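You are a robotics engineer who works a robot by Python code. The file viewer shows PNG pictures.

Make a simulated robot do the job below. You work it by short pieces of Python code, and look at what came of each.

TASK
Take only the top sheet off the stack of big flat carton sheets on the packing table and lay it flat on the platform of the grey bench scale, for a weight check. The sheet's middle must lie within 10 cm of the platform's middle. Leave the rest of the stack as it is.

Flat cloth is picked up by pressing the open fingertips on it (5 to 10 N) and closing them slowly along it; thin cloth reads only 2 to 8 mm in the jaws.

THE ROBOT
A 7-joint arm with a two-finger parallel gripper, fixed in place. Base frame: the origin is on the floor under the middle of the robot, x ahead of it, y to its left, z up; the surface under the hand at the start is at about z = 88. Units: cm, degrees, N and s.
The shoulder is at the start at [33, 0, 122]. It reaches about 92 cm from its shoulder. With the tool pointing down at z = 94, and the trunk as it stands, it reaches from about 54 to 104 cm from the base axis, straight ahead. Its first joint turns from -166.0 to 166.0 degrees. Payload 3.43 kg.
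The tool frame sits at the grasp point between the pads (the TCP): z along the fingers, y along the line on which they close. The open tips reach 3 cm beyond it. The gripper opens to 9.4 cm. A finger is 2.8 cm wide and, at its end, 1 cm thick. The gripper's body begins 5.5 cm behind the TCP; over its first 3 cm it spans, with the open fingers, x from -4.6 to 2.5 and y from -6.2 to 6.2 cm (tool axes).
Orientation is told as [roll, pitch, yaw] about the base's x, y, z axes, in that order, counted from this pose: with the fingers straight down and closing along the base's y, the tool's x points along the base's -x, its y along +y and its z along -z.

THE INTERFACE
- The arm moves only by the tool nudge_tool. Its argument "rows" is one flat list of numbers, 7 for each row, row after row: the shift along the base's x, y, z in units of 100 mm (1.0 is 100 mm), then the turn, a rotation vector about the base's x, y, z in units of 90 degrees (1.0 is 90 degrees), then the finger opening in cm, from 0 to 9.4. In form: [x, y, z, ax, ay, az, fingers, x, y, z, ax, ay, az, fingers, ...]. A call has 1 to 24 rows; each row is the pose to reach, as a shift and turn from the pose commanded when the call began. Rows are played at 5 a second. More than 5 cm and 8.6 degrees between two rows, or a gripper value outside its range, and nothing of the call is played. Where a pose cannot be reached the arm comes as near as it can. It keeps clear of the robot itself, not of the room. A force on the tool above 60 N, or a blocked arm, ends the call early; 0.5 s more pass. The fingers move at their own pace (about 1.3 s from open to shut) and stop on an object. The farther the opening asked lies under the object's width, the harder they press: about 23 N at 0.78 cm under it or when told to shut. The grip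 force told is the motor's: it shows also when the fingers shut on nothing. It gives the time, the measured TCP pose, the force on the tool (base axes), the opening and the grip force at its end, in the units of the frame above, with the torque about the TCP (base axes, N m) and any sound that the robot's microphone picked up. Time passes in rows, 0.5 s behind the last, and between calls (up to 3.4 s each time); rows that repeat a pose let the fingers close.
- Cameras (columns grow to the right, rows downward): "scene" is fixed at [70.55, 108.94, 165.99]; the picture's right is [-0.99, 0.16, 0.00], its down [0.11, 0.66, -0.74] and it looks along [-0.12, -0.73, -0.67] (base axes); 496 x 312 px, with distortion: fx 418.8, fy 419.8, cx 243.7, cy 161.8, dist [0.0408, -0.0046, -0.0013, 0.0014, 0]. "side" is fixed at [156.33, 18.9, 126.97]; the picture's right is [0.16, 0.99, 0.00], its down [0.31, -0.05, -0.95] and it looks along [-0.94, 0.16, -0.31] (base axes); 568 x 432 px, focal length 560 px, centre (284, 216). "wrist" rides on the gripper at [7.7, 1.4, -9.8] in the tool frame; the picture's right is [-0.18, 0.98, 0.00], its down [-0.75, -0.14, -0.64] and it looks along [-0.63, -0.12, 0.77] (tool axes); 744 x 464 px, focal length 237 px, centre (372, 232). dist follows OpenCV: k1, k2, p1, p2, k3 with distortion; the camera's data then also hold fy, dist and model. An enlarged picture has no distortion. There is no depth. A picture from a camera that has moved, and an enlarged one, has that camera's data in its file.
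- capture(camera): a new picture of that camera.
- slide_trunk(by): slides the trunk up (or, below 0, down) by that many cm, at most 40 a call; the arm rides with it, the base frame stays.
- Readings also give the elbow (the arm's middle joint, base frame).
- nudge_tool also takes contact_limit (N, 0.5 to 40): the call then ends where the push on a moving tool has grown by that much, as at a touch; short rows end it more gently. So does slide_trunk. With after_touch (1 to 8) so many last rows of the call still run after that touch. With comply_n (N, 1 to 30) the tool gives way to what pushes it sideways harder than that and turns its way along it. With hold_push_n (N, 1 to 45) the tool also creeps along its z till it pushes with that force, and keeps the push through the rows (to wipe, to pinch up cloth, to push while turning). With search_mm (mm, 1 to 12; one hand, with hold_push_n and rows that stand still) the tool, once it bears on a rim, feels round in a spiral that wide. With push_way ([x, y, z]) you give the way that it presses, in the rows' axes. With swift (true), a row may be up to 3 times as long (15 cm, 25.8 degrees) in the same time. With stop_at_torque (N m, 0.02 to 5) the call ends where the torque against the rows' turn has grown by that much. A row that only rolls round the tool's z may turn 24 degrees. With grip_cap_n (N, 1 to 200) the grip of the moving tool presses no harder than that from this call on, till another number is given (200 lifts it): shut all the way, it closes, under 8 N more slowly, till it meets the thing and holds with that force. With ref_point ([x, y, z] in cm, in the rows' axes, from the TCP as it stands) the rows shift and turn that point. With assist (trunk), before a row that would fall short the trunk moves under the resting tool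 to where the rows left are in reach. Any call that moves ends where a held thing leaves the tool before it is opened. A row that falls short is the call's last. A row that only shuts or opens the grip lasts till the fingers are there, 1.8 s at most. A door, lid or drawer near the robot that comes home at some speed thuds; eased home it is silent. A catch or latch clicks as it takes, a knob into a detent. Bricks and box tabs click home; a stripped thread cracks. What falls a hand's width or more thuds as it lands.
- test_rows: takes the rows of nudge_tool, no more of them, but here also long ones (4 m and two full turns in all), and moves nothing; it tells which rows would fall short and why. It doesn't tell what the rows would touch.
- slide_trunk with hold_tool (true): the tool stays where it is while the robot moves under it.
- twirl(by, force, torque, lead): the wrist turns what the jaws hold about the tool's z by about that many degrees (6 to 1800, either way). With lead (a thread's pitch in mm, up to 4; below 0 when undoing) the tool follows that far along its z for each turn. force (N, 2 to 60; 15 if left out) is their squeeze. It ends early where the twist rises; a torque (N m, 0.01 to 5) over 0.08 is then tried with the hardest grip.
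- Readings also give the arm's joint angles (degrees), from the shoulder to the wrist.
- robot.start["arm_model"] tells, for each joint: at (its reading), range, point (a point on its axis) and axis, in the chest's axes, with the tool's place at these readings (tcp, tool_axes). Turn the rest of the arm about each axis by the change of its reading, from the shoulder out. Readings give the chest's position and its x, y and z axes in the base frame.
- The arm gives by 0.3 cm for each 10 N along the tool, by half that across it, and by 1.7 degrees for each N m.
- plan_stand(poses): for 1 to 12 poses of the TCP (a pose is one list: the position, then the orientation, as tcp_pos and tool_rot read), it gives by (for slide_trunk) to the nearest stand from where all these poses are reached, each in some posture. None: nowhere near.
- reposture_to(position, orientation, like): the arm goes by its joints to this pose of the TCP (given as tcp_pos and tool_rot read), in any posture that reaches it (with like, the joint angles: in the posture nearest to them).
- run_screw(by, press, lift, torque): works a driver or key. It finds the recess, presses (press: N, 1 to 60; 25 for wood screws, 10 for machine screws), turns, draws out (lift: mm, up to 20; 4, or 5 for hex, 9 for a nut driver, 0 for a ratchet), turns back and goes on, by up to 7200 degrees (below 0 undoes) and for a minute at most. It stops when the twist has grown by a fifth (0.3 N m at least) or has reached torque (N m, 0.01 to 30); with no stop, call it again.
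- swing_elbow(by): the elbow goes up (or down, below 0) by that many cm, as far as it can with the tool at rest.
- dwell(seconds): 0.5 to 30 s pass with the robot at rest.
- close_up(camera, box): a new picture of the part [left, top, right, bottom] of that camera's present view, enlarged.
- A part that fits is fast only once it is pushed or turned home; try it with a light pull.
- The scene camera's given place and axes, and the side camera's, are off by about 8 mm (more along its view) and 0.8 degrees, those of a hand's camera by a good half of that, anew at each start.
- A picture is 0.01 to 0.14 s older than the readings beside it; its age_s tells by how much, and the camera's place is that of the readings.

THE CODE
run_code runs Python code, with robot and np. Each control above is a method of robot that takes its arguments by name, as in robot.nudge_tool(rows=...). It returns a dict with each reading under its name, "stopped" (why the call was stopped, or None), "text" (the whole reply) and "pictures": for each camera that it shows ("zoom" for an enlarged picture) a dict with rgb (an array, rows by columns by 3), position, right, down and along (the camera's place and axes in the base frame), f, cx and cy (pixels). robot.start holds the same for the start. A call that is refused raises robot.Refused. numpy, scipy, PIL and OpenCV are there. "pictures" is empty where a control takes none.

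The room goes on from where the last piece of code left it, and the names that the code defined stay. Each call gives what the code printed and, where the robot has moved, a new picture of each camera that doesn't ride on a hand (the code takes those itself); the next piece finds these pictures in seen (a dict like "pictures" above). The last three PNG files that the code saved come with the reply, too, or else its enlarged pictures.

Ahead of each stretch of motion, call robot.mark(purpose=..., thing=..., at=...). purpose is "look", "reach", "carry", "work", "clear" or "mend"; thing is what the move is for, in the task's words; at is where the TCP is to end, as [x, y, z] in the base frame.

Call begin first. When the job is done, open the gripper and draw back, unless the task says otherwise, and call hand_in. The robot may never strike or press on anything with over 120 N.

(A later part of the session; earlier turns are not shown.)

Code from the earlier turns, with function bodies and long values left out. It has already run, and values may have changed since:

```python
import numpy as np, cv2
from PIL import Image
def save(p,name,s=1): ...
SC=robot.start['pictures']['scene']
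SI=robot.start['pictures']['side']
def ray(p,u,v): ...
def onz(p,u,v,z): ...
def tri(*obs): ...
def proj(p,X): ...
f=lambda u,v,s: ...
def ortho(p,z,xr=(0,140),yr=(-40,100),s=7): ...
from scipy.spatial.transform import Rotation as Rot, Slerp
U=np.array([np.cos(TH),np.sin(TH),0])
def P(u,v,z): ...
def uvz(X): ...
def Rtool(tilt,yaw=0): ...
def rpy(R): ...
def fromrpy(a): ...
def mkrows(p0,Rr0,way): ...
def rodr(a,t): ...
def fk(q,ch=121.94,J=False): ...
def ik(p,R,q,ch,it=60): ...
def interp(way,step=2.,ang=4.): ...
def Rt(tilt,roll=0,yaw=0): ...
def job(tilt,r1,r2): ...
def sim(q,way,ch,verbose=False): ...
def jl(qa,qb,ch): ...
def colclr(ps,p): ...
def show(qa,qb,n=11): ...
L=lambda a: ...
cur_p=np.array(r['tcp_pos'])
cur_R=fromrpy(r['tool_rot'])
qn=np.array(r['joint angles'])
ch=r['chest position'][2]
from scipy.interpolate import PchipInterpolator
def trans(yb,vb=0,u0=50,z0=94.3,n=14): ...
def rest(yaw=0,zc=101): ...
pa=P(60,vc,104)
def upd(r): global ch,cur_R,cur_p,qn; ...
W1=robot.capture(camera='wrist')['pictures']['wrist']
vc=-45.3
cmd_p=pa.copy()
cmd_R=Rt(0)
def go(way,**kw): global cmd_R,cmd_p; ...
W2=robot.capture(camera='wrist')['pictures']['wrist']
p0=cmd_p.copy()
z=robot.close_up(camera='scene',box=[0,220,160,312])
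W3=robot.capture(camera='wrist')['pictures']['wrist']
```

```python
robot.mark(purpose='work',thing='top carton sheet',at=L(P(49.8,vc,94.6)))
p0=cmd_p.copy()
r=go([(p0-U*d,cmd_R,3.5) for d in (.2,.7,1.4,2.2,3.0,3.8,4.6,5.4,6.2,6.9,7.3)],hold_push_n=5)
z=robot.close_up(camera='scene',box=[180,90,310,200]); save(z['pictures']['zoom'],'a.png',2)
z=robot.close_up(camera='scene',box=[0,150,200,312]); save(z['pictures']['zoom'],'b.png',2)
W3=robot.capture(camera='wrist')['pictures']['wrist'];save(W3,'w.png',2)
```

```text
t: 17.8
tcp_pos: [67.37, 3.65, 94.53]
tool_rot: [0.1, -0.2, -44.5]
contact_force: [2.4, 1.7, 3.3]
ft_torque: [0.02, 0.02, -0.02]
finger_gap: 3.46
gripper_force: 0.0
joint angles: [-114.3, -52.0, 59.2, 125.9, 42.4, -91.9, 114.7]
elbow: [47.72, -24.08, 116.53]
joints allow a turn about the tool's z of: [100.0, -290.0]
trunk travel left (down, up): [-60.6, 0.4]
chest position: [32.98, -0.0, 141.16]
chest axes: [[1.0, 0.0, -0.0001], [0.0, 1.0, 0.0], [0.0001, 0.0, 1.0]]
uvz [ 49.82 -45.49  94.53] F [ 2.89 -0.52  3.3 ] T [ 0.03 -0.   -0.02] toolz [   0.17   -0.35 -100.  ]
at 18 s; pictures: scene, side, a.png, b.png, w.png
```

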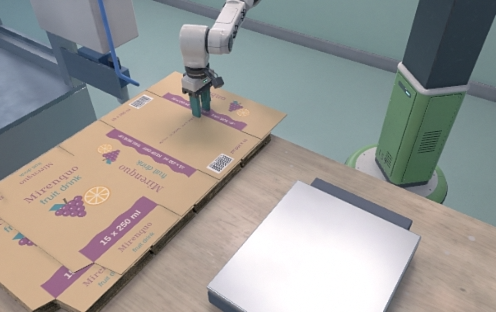

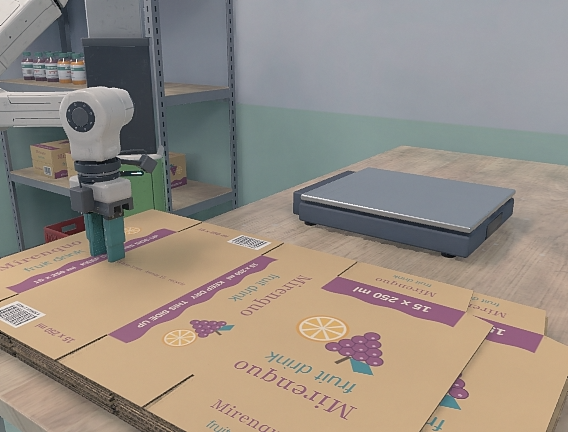

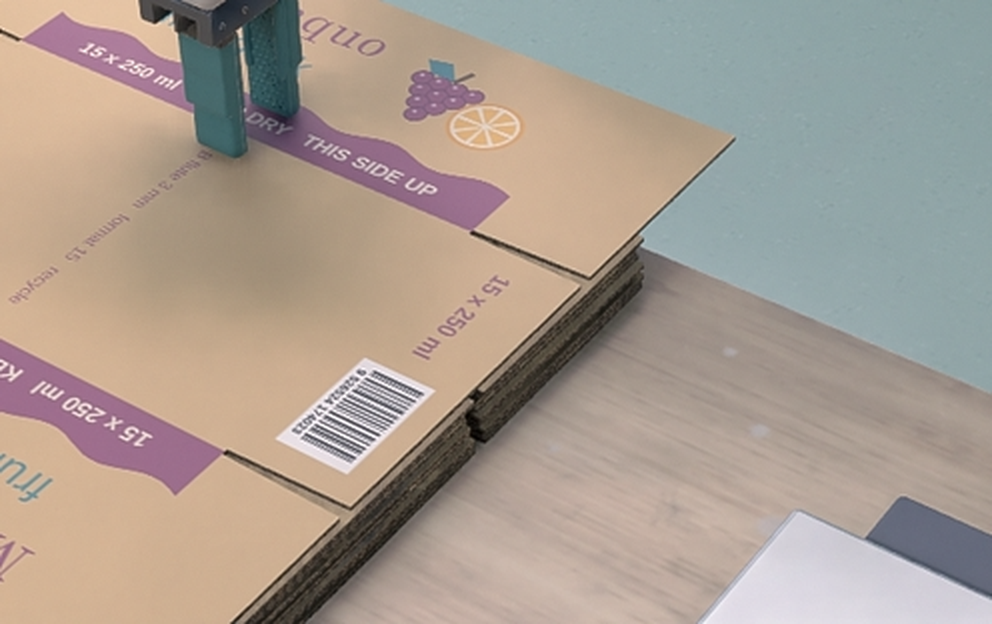

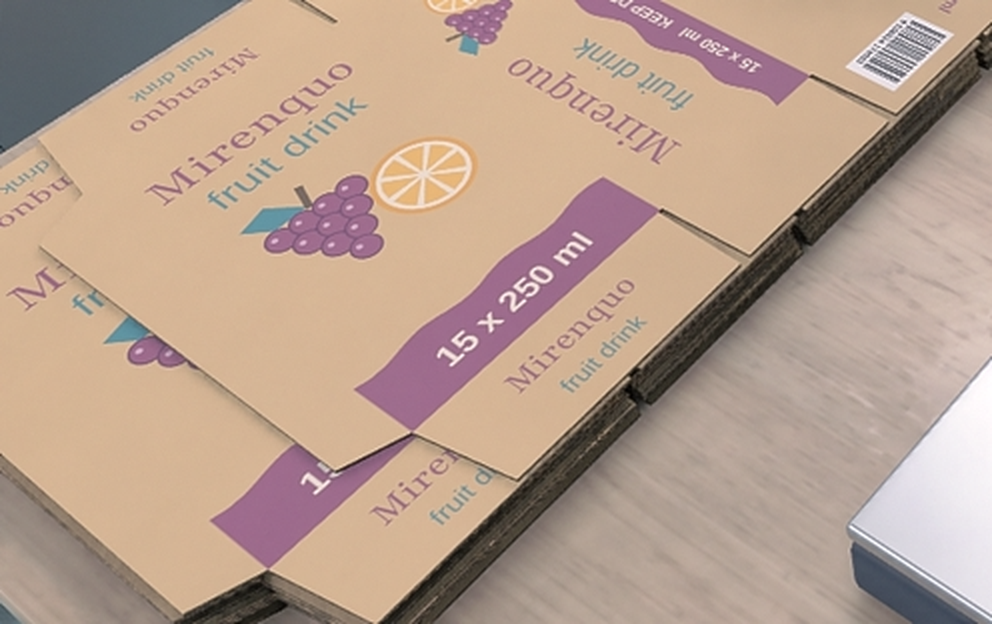

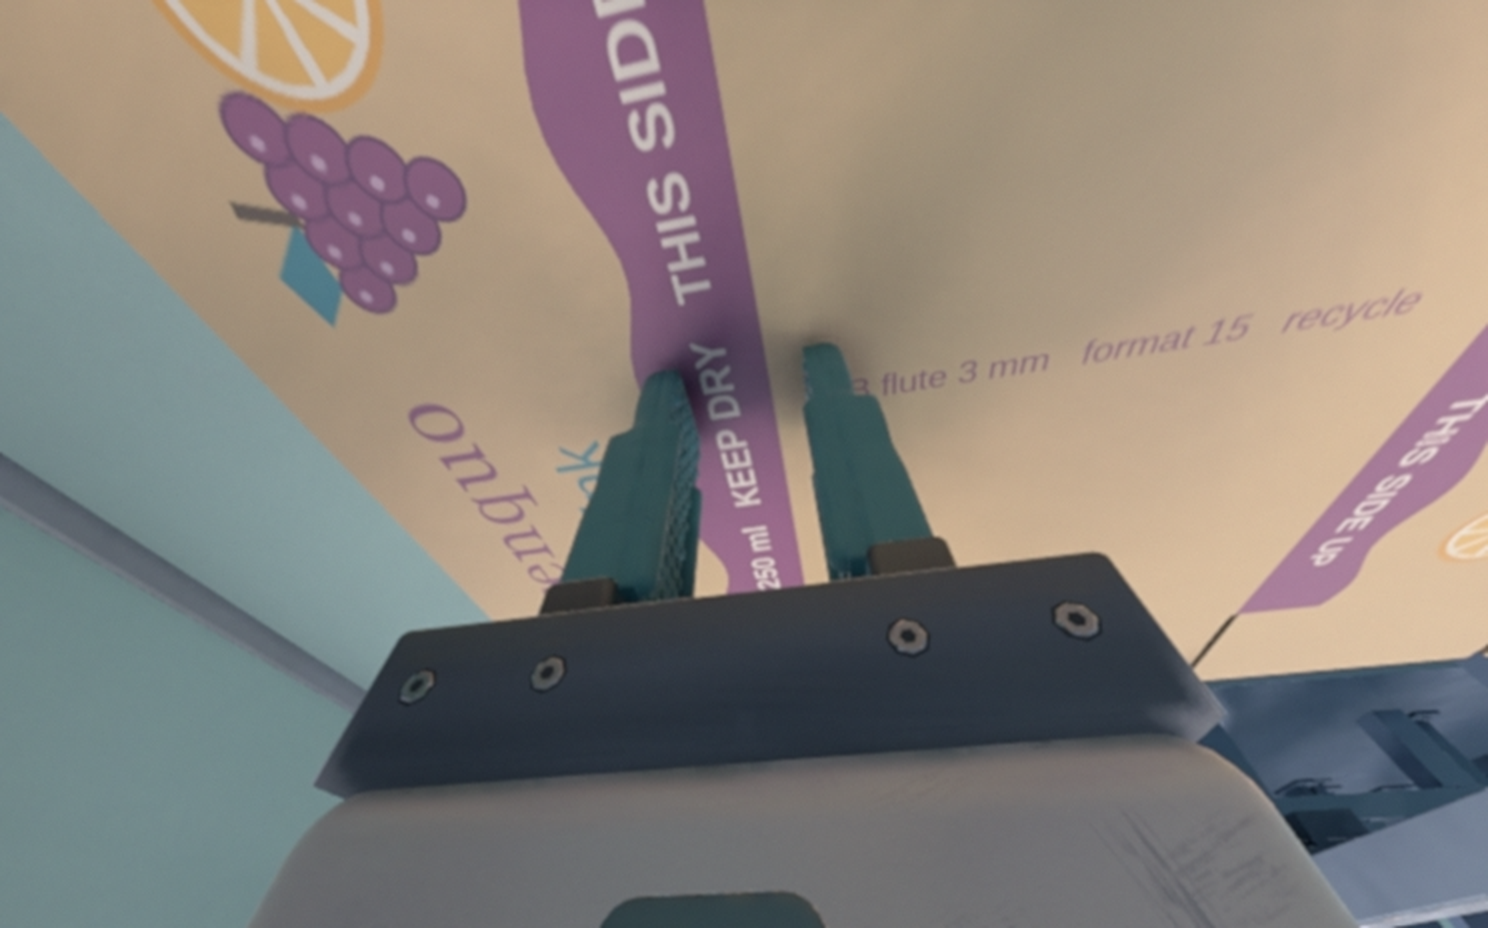

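```python
for uv in [(0,115),(490,620),(1210,682),(1470,657),(1237,614),(706,0),(803,585)]: print(uv,uvz(onz(W3,*f(*uv,2),91.6)))
S1=seen['scene'];I1=seen['side']
print('corner',uvz(tri((S1,287,114),(I1,151.5,209.5))[0]))
for uv in [(287,114),(175,71.5),(54,272),(15.5,186)]: print(uvz(onz(S1,*uv,91.6)))
def hand_pts(p,R,g):
    q=[]
    for s in(-1,1):
        for x in (-1.4,1.4):
            q+=[[x,s*g/2,3],[x,s*(g/2+1),3],[x,s*(g/2+1.9),0.5],[x,s*(g/2+1.9),-2.5],[x,s*(g/2+1.9),-5.5]]
        for x in (-4.6,2.5): q+=[[x,s*6.2,-5.5],[x,s*6.2,-8.5],[x,s*5.5,-14]]
    return p+np.array(q)@R.T
def clr_sheet(way,g,ue=35.4):
    m=[]
    for seg in interp(way,.5,1):
        mm=99
        for p,R in seg:
            H=hand_pts(p,R,g);u=H@U;z=H[:,2]
            mm=min(mm,np.hypot(np.maximum(ue-u,0),z-91.6).min())
        m.append(mm)
    return np.round(m,1)
def trans(yb,n=17):
    s=np.linspace(0,1,n+1)[1:]
    k=[0,.12,.35,.62,.84,1]
    uu=PchipInterpolator(k,[49.8,49.6,44.5,36.8,33.4,33])(s)
    zz=PchipInterpolator(k,[91.6,94.2,96.5,96.5,93.5,91.45])(s)
    ti=PchipInterpolator(k,[0,3,28,60,83,90])(s)
    out=[]
    for a,b,c in zip(uu,zz,ti):
        w=np.sin(np.pi*(c/90)**1.3)
        R=Rt(c,0,yb*w);out.append((P(a,vc,b)-3*R[:,2],R))
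    return out
def rest(yaw=0,zc=101,up=4): 
    c,s=np.cos(np.radians(yaw)),np.sin(np.radians(yaw))
    return [(P(39,vc,91.4),Rt(90)),(P(40,vc,zc),Rt(90+up)),(P(45,-20,zc),Rt(90+up,0,yaw/2)),(P(79-33*c,10-33*s,zc),Rt(90+up,0,yaw)),(P(79-33*c,10-33*s,95.3),Rt(90,0,yaw)),(P(79-44*c,10-44*s,95.3),Rt(90,0,yaw))]
for yb in (0,-22):
    way=[(cur_p,cur_R)]+trans(yb)
    print(yb,clr_sheet(way,3.5))
    sim(qn,way+rest(12,104),ch,True)
    for y in (6,10,15):
        for zc,up in ((100,5),(104,10),(108,20)):
            print(yb,y,zc,robot.test_rows(rows=mkrows(cmd_p,cmd_R,[(p,R,3.5) for p,R in way[1:]+rest(y,zc,up)]))['text'][:130])
```

```text
(0, 115) [ 35.27 -35.45  91.6 ]
(490, 620) [ 35.33 -55.47  91.6 ]
(1210, 682) [ 72.51 -69.28  91.6 ]
(1470, 657) [ 85.12 -68.85  91.6 ]
(1237, 614) [ 70.73 -61.84  91.6 ]
(706, 0) [ 50.64 -36.54  91.6 ]
(803, 585) [ 50.47 -55.55  91.6 ]
corner [ 35.92 -22.93  91.83]
[ 34.8  -23.49  91.6 ]
[ 35.78 -68.11  91.6 ]
[109.7  -33.86  91.6 ]
[ 99.9  -62.46  91.6 ]
0 [0.3 1.7 2.6 3.1 3.5 3.6 3.3 3.  2.8 2.6 2.4 2.  1.9 2.  2.2 2.4 2.8]
[ 49.7  -45.3   96.04] [-114.  -53.   60.  128.   43.  -93.  115.] el [ 47. -25. 117.] 0.0
[ 49.45 -45.3   97.16] [-112.  -53.   60.  130.   43.  -92.  115.] el [ 47. -25. 117.] 0.0
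[ 48.64 -45.3   97.98] [-107.  -54.   58.  134.   40.  -89.  114.] el [ 45. -26. 118.] 0.0
[ 46.98 -45.3   98.68] [-99. -55.  53. 138.  36. -83. 111.] el [ 41. -28. 118.] 0.0
[ 44.95 -45.3   99.1 ] [-89. -57.  47. 140.  32. -73. 107.] el [ 35. -30. 119.] 0.0
[ 43.   -45.3   99.14] [-80. -59.  41. 142.  29. -62. 101.] el [ 30. -30. 120.] 0.0
[ 41.05 -45.3   98.95] [-72. -62.  36. 141.  28. -51.  96.] el [ 25. -30. 121.] 0.0
[ 38.92 -45.3   98.72] [-66. -66.  33. 140.  31. -37.  89.] el [ 22. -30. 123.] 0.0
[ 36.83 -45.3   98.45] [-57. -66.  32. 139.  44. -30.  71.] el [ 17. -28. 123.] 0.0
[ 35.   -45.3   98.16] [-51. -66.  35. 137.  67. -27.  48.] el [ 14. -27. 123.] 0.0
[ 33.58 -45.3   97.77] [-49. -66.  38. 133.  93. -26.  24.] el [ 13. -26. 123.] 0.0
[ 32.28 -45.3   96.78] [-42. -61.  42. 126. 113. -36.   3.] el [ 12. -23. 121.] 0.01
[ 31.2  -45.3   95.43] [-37. -56.  44. 118. 123. -47.  -9.] el [ 11. -20. 118.] 0.0
[ 30.52 -45.3   94.16] [-34. -52.  45. 110. 128. -55. -16.] el [ 12. -18. 116.] 0.0
[ 30.25 -45.3   93.18] [-33. -49.  46. 105. 131. -60. -20.] el [ 13. -16. 115.] 0.0
[ 30.07 -45.3   92.28] [-32. -46.  46. 101. 133. -64. -23.] el [ 13. -16. 114.] 0.0
[ 30.   -45.3   91.45] [-32. -44.  47.  97. 134. -67. -25.] el [ 14. -15. 113.] 0.0
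[ 39.  -45.3  91.4] [-35. -39.  42. 102. 129. -56. -22.] el [ 17. -14. 111.] 0.0
[ 40.  -45.3 104. ] [-36. -48.  44. 124. 130. -46.  -9.] el [ 14. -17. 114.] 0.0
[ 45. -20. 104.] [-25. -58.   2. 137. 120. -32. -30.] el [  6. -13. 118.] 0.0
[ 46.72   3.14 104.  ] [-13. -62. -31. 125. 114. -30. -55.] el [  2.  -5. 121.] 0.0
[46.72  3.14 95.3 ] [ -7. -57. -27. 111. 117. -36. -59.] el [  4.  -2. 118.] 0.0
[35.96  0.85 95.3 ] [-15. -66. -15. 111. 130. -47. -68.] el [  2.  -8. 123.] 0.0
0 6 100 every row is in reach
0 6 104 every row is in reach
0 6 108 every row is in reach
0 10 100 every row is in reach
0 10 104 every row is in reach
0 10 108 every row is in reach
0 15 100 every row is in reach
0 15 104 every row is in reach
0 15 108 every row is in reach
-22 [0.3 1.7 2.6 3.1 3.5 3.6 3.3 3.  2.8 2.6 2.4 1.8 1.6 1.7 2.  2.3 2.7]
[ 49.7  -45.3   96.04] [-114.  -53.   60.  128.   43.  -93.  115.] el [ 47. -25. 117.] 0.0
[ 49.45 -45.3   97.16] [-112.  -53.   60.  131.   43.  -92.  116.] el [ 47. -25. 117.] 0.02
[ 48.64 -45.29  97.98] [-107.  -53.   58.  134.   40.  -90.  116.] el [ 44. -26. 117.] 0.0
[ 46.98 -45.23  98.68] [-98. -53.  52. 138.  34. -84. 116.] el [ 40. -28. 117.] 0.0
[ 44.96 -45.11  99.1 ] [-87. -54.  44. 141.  25. -76. 116.] el [ 34. -29. 117.] 0.0
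[ 43.05 -44.95  99.14] [-77. -55.  36. 142.  17. -67. 116.] el [ 29. -28. 118.] 0.0
[ 41.13 -44.78  98.95] [-66. -57.  29. 142.   9. -57. 116.] el [ 23. -27. 118.] 0.0
[ 39.04 -44.6   98.72] [-56. -59.  22. 141.   2. -44. 115.] el [ 18. -26. 119.] 0.0
[ 36.99 -44.45  98.45] [-48. -61.  18. 138.  -1. -30. 113.] el [ 13. -24. 120.] 0.0
[ 35.18 -44.37  98.16] [-42. -63.  16. 134.  -2. -16. 110.] el [ 10. -22. 121.] 0.0
[ 33.75 -44.38  97.77] [-40. -65.  16. 129.  -2.  -3. 108.] el [  9. -21. 122.] 0.0
[ 32.4  -44.48  96.78] [-42. -65.  17. 121.   0.  12. 106.] el [ 10. -22. 122.] 0.0
[ 31.27 -44.68  95.43] [-46. -64.  17. 113.   2.  27. 104.] el [ 12. -24. 122.] 0.0
[ 30.55 -44.9   94.16] [-50. -63.  18. 105.   3.  38. 104.] el [ 14. -25. 121.] 0.0
[ 30.25 -45.07  93.18] [-54. -61.  18.  99.   4.  46. 104.] el [ 16. -26. 120.] 0.0
[ 30.07 -45.21  92.28] [-57. -60.  19.  93.   4.  53. 104.] el [ 18. -26. 119.] 0.0
[ 30.   -45.3   91.45] [-59. -58.  19.  89.   4.  57. 103.] el [ 19. -26. 119.] 0.0
[ 39.  -45.3  91.4] [-62. -51.  21.  93.   4.  45. 104.] el [ 22. -24. 115.] 0.0
[ 40.  -45.3 104. ] [-58. -60.  24. 116.   3.  36. 109.] el [ 18. -27. 120.] 0.0
[ 45. -20. 104.] [-40. -56. -14. 125. -12.  24.  89.] el [ 10. -18. 117.] 0.0
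[ 46.72   3.14 104.  ] [-19. -56. -47. 110. -20.  25.  70.] el [  4.  -7. 118.] 0.0
[46.72  3.14 95.3 ] [-16. -51. -45.  97. -15.  30.  70.] el [  6.  -5. 116.] 0.0
[35.96  0.85 95.3 ] [-26. -60. -36.  98. -15.  41.  70.] el [  5. -12. 120.] 0.0
-22 6 100 every row is in reach
-22 6 104 every row is in reach
-22 6 108 every row is in reach
-22 10 100 every row is in reach
-22 10 104 every row is in reach
-22 10 108 every row is in reach
-22 15 100 every row is in reach
-22 15 104 every row is in reach
-22 15 108 every row is in reach
at 18 s; pictures: scene, side
```

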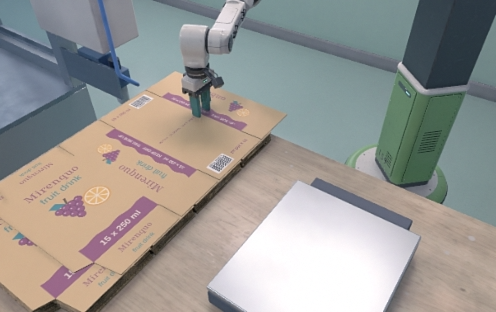

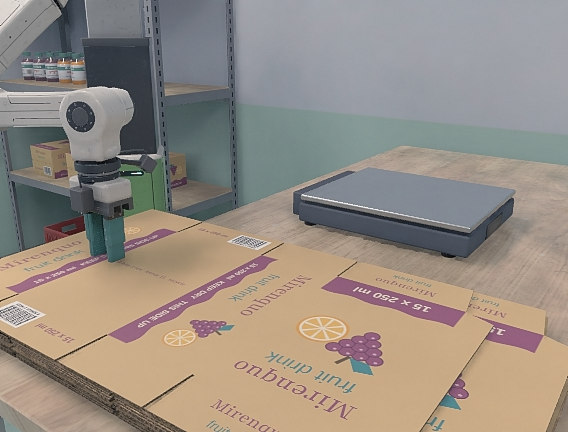

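```python
vc=-45.5
def steps(way):
    w=[(cmd_p,cmd_R)]+[a[:2] for a in way]
    return max(np.linalg.norm(a[0]-b[0]) for a,b in zip(w[:-1],w[1:])),max(np.degrees(Rot.from_matrix(a[1]@b[1].T).magnitude()) for a,b in zip(w[:-1],w[1:]))
def simq(q,way):
    mx=0
    for seg in interp([(cmd_p,cmd_R)]+[a[:2] for a in way]):
        q0=q
        for p,R in seg: q,e=ik(p,R,q,ch)
        mx=max(mx,np.abs(q-q0).max())
    return q,mx
for yb in (-10,-14,-18):
    way=[(p,R,3.5) for p,R in trans(yb,20)];q,mx=simq(qn,way);print(yb,steps(way),q,mx)
way=[(p,R,3.5) for p,R in trans(-14,20)];q,mx=simq(qn,way)
assert q[5]>0 and steps(way)[1]<8.5
robot.mark(purpose='reach',thing='top carton sheet',at=L(P(38.8,vc,91.45)))
r=go(way)
W4=robot.capture(camera='wrist')['pictures']['wrist'];save(W4,'w.png',2)
z=robot.close_up(camera='side',box=[0,170,160,290]); save(z['pictures']['zoom'],'a.png',2)
```

```text
-10 (np.float64(1.8213257807356722), np.float64(6.790979593830073)) [-31.87 -43.91  47.35  97.05 133.13 -67.56 -24.14] 33.774399661408694
-14 (np.float64(1.8152103621251885), np.float64(6.992603337424034)) [-31.69 -43.81  47.38  97.08 132.93 -67.69 -24.  ] 47.41612582715547
-18 (np.float64(1.807090999273284), np.float64(7.252721196543758)) [-53.85 -55.22  22.2   86.77  -5.33  57.93 110.96] 19.033027606256617
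Traceback (most recent call last):
  File "code17", line 16, in <module>
    assert q[5]>0 and steps(way)[1]<8.5
           ^^^^^^^^^^^^^^^^^^^^^^^^^^^^
AssertionError
at 18 s; pictures: none, as the robot has not moved
```

```python
best=None
for yb in (-20,-22,-24,-26):
    way=[(p,R,3.5) for p,R in trans(yb,20)];q,mx=simq(qn,way);print(yb,steps(way),q,mx)
way=[(p,R,3.5) for p,R in trans(-22,20)];q,mx=simq(qn,way)
assert q[5]>0 and steps(way)[1]<8.5
robot.mark(purpose='reach',thing='top carton sheet',at=L(P(38.8,vc,91.45)))
r=go(way)
W4=robot.capture(camera='wrist')['pictures']['wrist'];save(W4,'w.png',2)
z=robot.close_up(camera='side',box=[0,170,160,290]); save(z['pictures']['zoom'],'a.png',2)
```

```text
-20 (np.float64(1.8022888646975526), np.float64(7.4028429355677)) [-60.89 -58.93  18.19  89.4    6.64  56.84 101.93] 12.78695356587122
-22 (np.float64(1.7969975404794054), np.float64(7.5653019562739106)) [-60.   -58.49  18.69  89.07   5.14  56.89 103.08] 12.661938586800055
-24 (np.float64(1.79122197500265), np.float64(7.73932136680511)) [-58.08 -57.5   19.78  88.36   1.88  57.08 105.55] 12.77152680806132
-26 (np.float64(1.784967616475734), np.float64(7.924139580754405)) [-56.12 -56.46  20.89  87.62  -1.45  57.4  108.07] 12.92882499463162
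t: 22.2
tcp_pos: [53.37, -10.52, 91.53]
tool_rot: [90.0, 0.1, -44.4]
contact_force: [-0.6, -0.2, -0.6]
ft_torque: [0.03, 0.04, 0.01]
finger_gap: 3.49
gripper_force: 0.0
joint angles: [-60.8, -59.3, 18.2, 90.0, 6.6, 56.6, 101.9]
elbow: [19.17, -26.76, 118.94]
joints allow a turn about the tool's z of: [90.0, -320.0]
trunk travel left (down, up): [-60.6, 0.4]
chest position: [33.04, 0.01, 140.92]
chest axes: [[1.0, 0.0, -0.0001], [0.0, 1.0, 0.0], [0.0001, 0.0, 1.0]]
uvz [ 29.9  -45.44  91.53] F [-0.56  0.29 -0.6 ] T [0.05 0.01 0.01] toolz [100.     0.17  -0.  ]
at 22 s; pictures: scene, side, w.png, a.png
```

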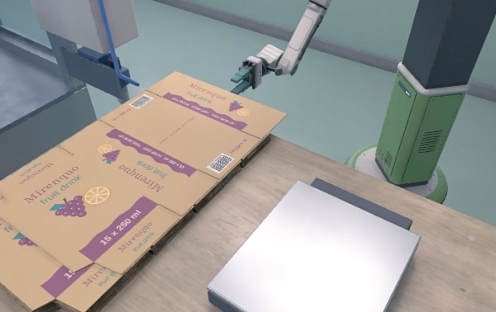

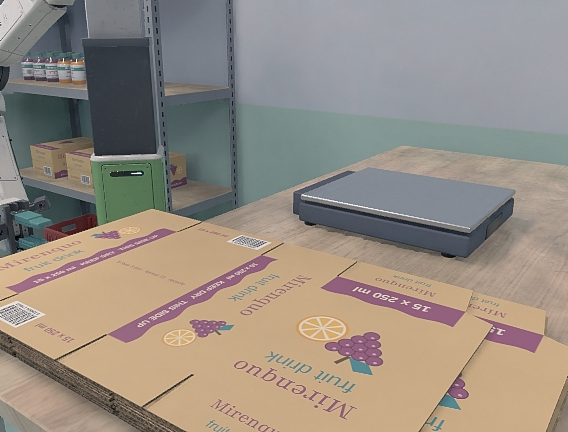

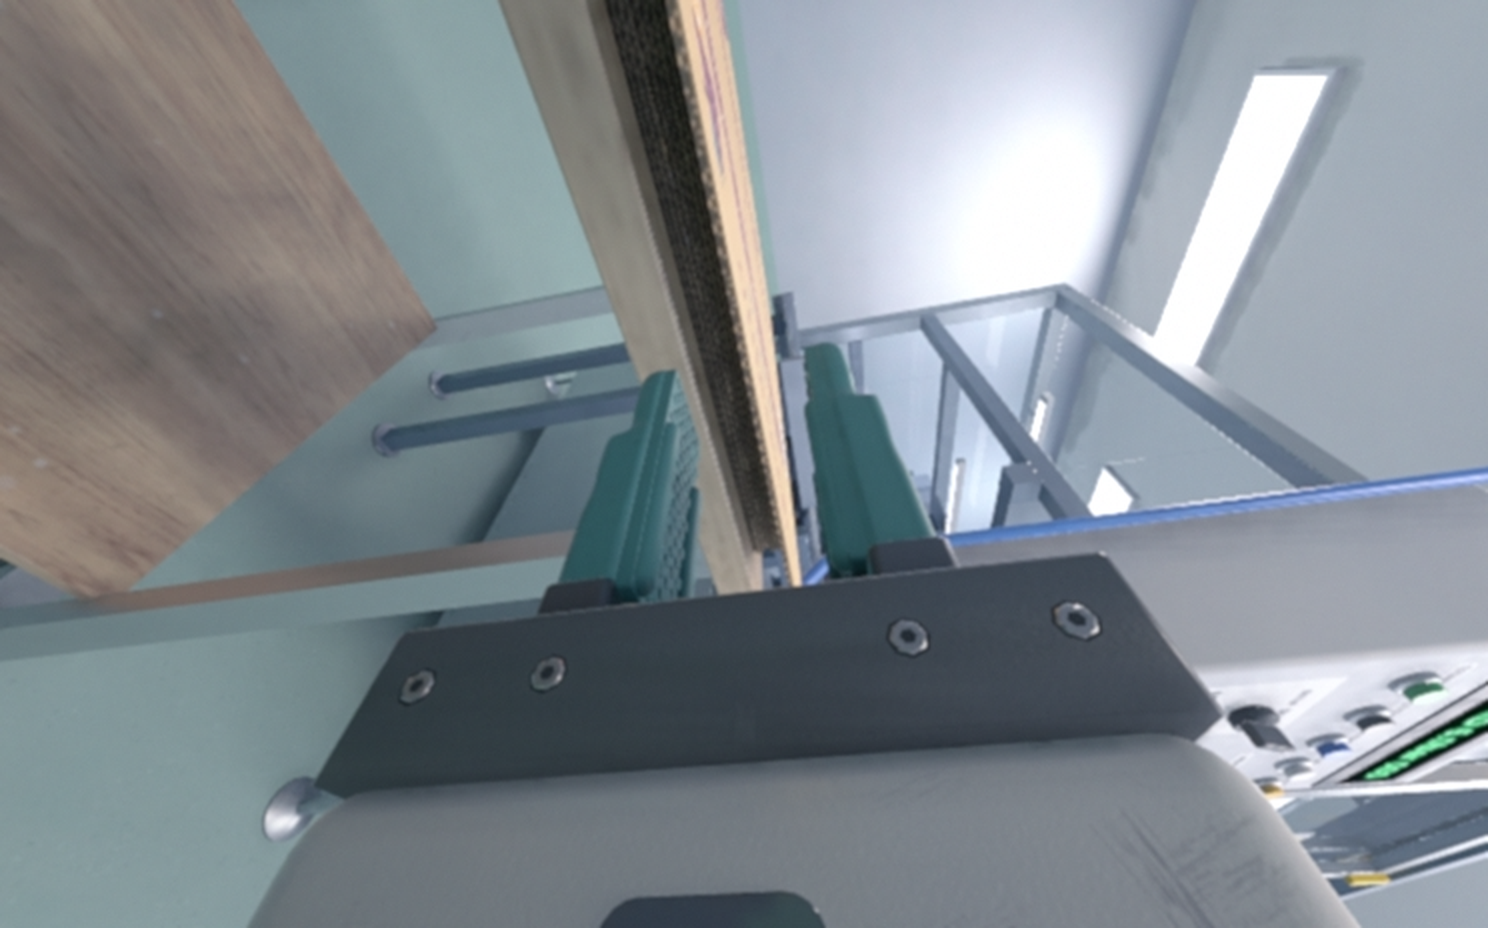

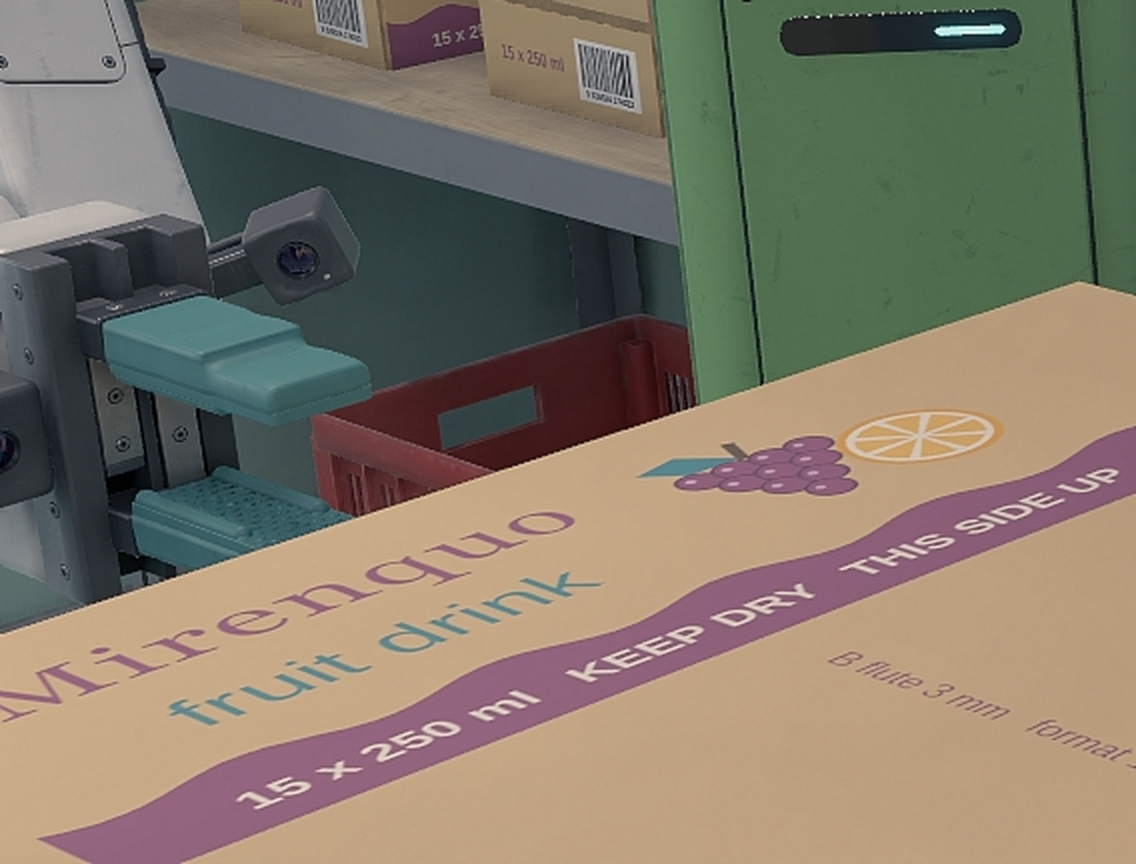

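```python
def onu(p,a,b,u):
    o,d=ray(p,a,b); return o+d*(u-o@U)/(d@U)
E=[uvz(onu(W4,*f(*uv,2),35.4)) for uv in [(672,0),(733,310),(792,580)]];print(E)
print('table top',[uvz(onu(W4,*f(*uv,2),42.6)) for uv in [(585,0),(680,330)]])
assert abs(E[1][2]-91.45)<.8
robot.mark(purpose='reach',thing='top carton sheet',at=L(P(38.9,vc,91.45)))
way=[(P(u,vc,91.45),Rt(90),3.5) for u in (30.6,32,33.8,35.6,37.2,38.3,38.9)]+[(P(38.9,vc,91.45),Rt(90),0)]
r=go(way)
W5=robot.capture(camera='wrist')['pictures']['wrist'];save(W5,'w.png',2)
z=robot.close_up(camera='side',box=[0,170,160,290]); save(z['pictures']['zoom'],'a.png',2)
```

```text
[array([ 35.4 , -36.15,  91.41]), array([ 35.4 , -43.64,  91.34]), array([ 35.4, -58.6,  91.5])]
table top [array([ 42.6 , -34.91,  87.83]), array([ 42.6 , -46.97,  87.82])]
t: 24.9
tcp_pos: [59.71, -4.09, 91.47]
tool_rot: [90.0, 0.0, -44.6]
contact_force: [0.4, -0.1, 2.1]
ft_torque: [-0.01, -0.01, -0.01]
finger_gap: 0.68
gripper_force: 23.2
joint angles: [-63.9, -52.1, 21.2, 93.7, 6.7, 45.2, 101.8]
elbow: [22.26, -25.04, 115.38]
joints allow a turn about the tool's z of: [110.0, -320.0]
trunk travel left (down, up): [-60.6, 0.4]
chest position: [33.04, 0.02, 140.93]
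chest axes: [[1.0, 0.0, 0.0], [0.0, 1.0, 0.0], [0.0, 0.0, 1.0]]
uvz [ 38.93 -45.45  91.47] F [ 0.21 -0.36  2.1 ] T [-0.01  0.   -0.01] toolz [100.    -0.17  -0.  ]
at 25 s; pictures: scene, side, w.png, a.png
```

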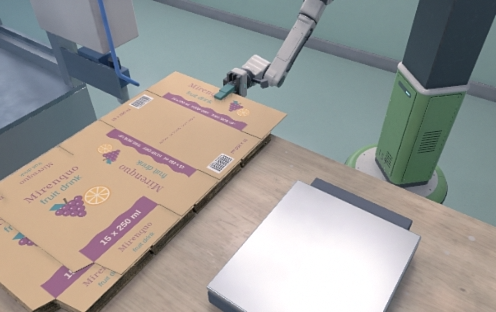

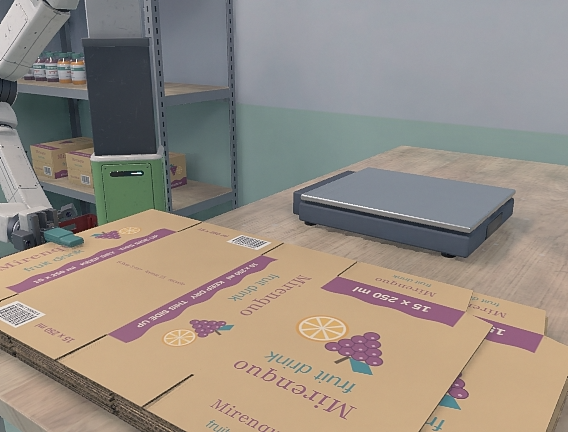

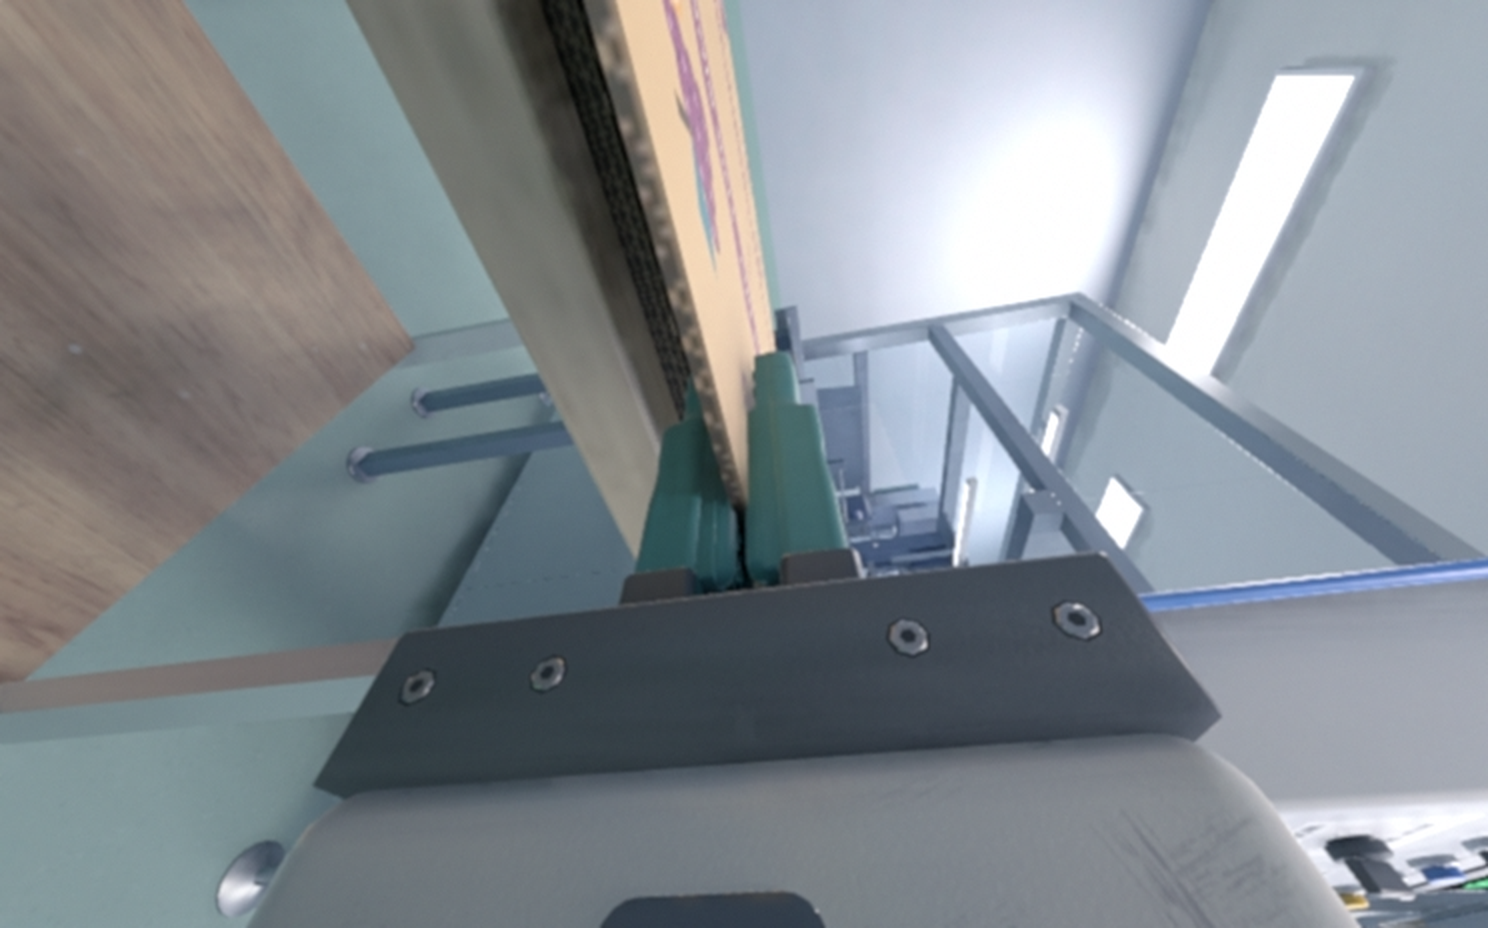

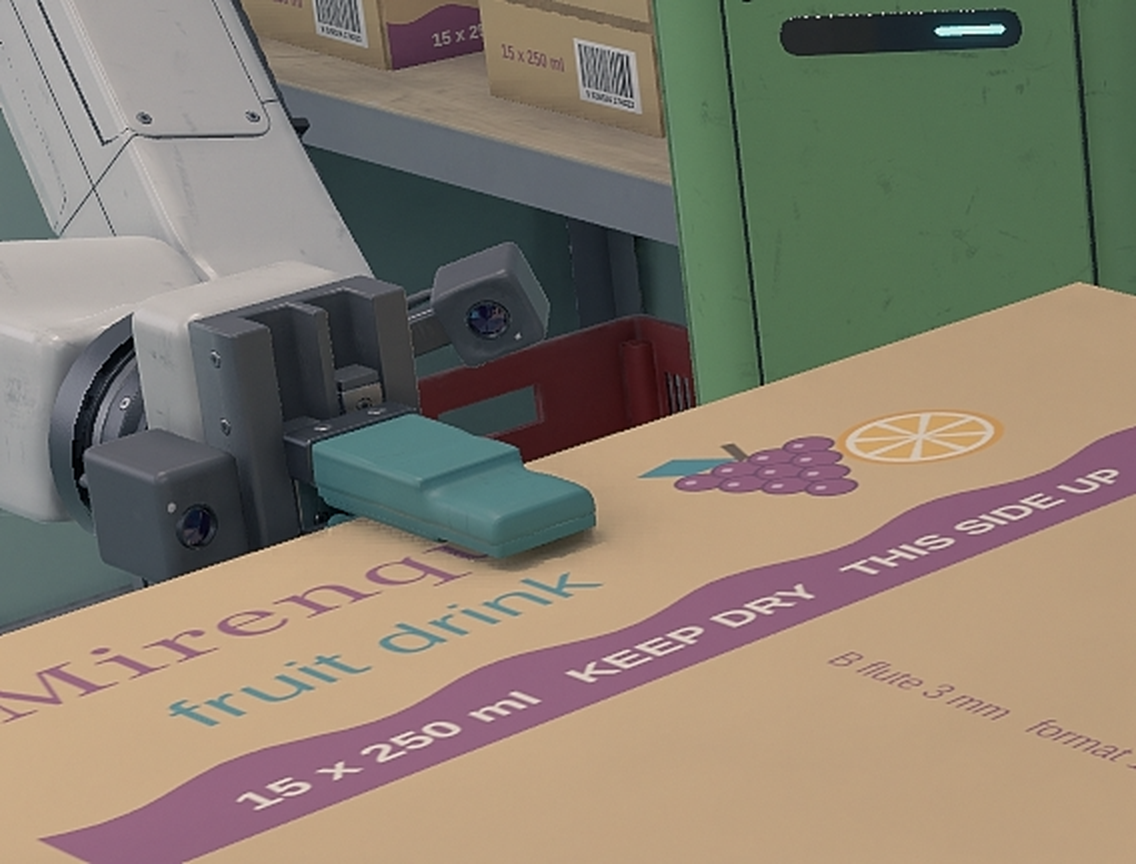

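```python
z=robot.close_up(camera='wrist',box=[280,165,460,300]); save(z['pictures']['zoom'],'a.png',2)
z=robot.close_up(camera='side',box=[25,212,100,268]); save(z['pictures']['zoom'],'b.png',2)
z=robot.close_up(camera='scene',box=[230,95,310,150]); save(z['pictures']['zoom'],'c.png',2)
```

```text
at 25 s; pictures: a.png, b.png, c.png
```

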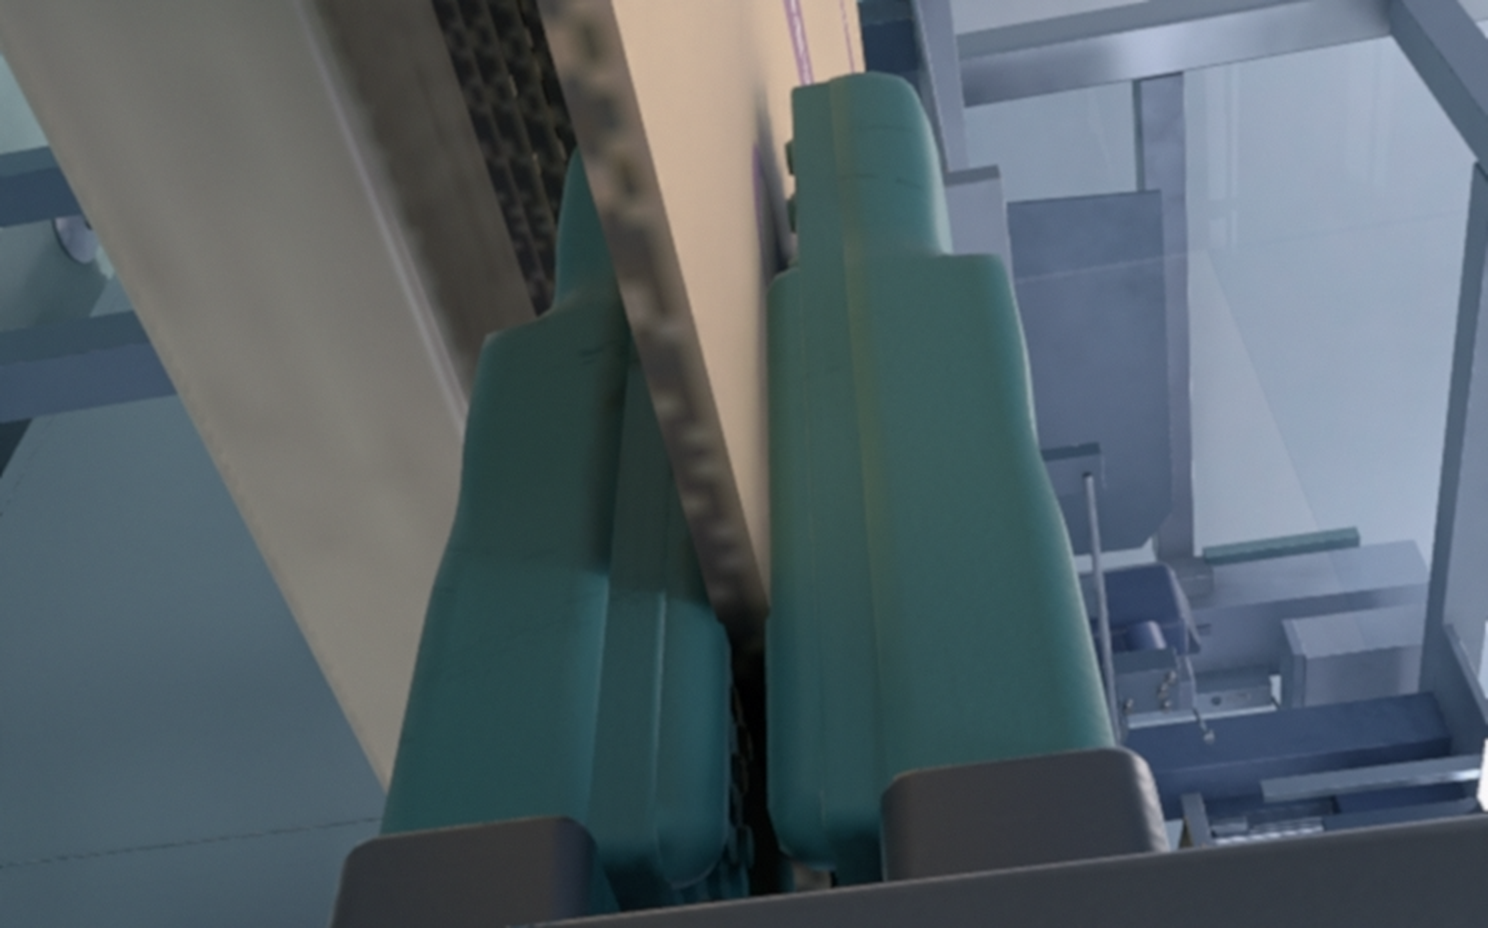

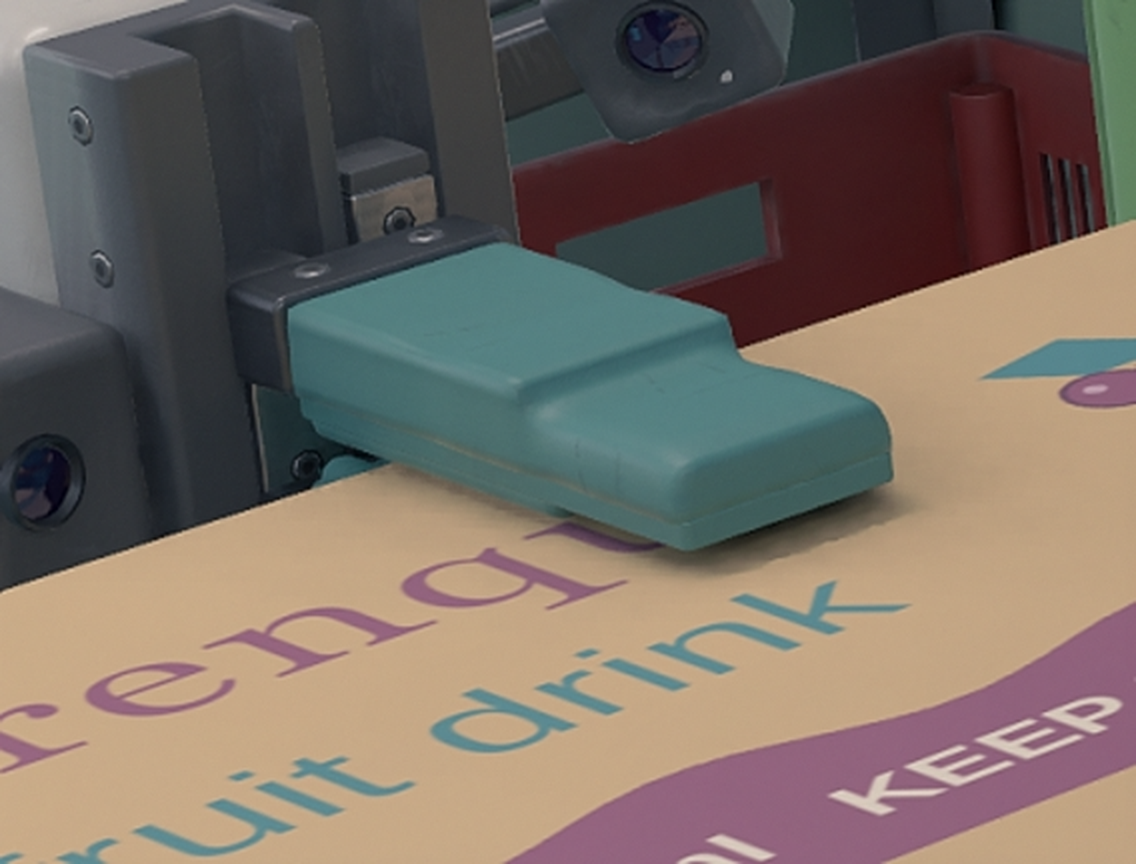

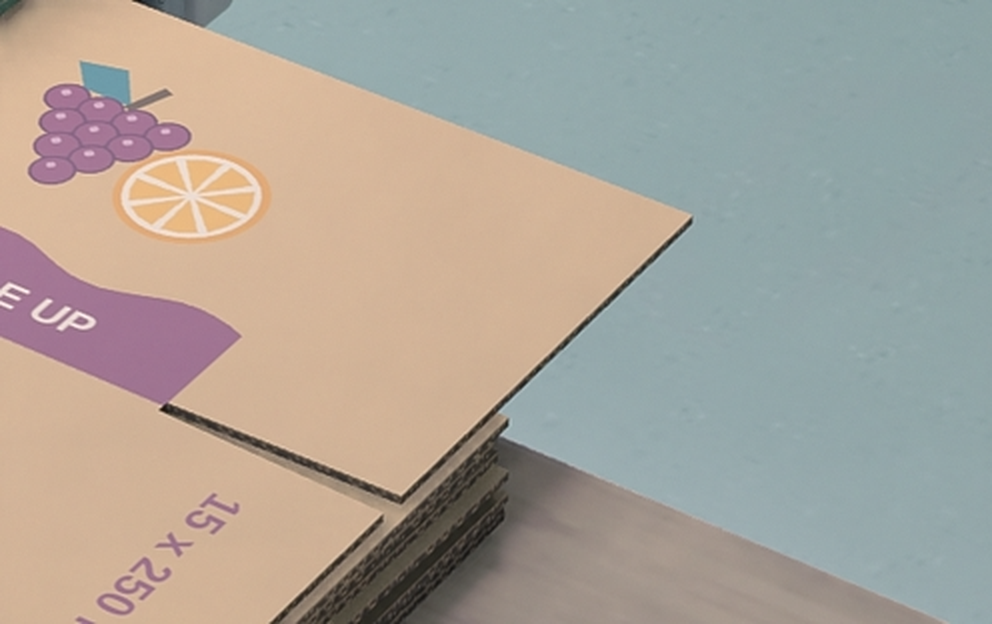

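```python
sm=lambda t:t*t*(3-2*t)
robot.mark(purpose='carry',thing='top carton sheet',at=L(P(39.3,vc,100.5)))
n=12
way=[(P(38.9+.4*sm(i/n),vc,91.45+9*sm(i/n)),Rt(90+4*sm(i/n)),0) for i in range(1,n+1)]
r=go(way)
W6=robot.capture(camera='wrist')['pictures']['wrist'];save(W6,'w.png',2)
S2=robot.capture(camera='scene')['pictures']['scene'];save(S2,'sc.png',3)
I2=robot.capture(camera='side')['pictures']['side'];save(I2,'si.png',2.5)
```

```text
t: 27.6
tcp_pos: [59.92, -3.95, 100.3]
tool_rot: [94.1, 0.0, -44.1]
contact_force: [-1.0, 0.8, -1.2]
ft_torque: [-0.31, 0.3, 0.03]
finger_gap: 0.71
gripper_force: 23.3
joint angles: [-60.9, -58.8, 23.0, 109.3, 6.1, 40.5, 104.6]
elbow: [19.42, -26.87, 118.98]
joints allow a turn about the tool's z of: [90.0, -330.0]
trunk travel left (down, up): [-60.6, 0.4]
chest position: [33.04, 0.02, 140.92]
chest axes: [[1.0, 0.0, -0.0001], [0.0, 1.0, 0.0], [0.0001, 0.0, 1.0]]
uvz [ 39.18 -45.51 100.3 ] F [-0.13  1.27 -1.2 ] T [-0.    0.43  0.03] toolz [99.74  0.7   7.15]
at 28 s; pictures: scene, side, w.png, sc.png, si.png
```

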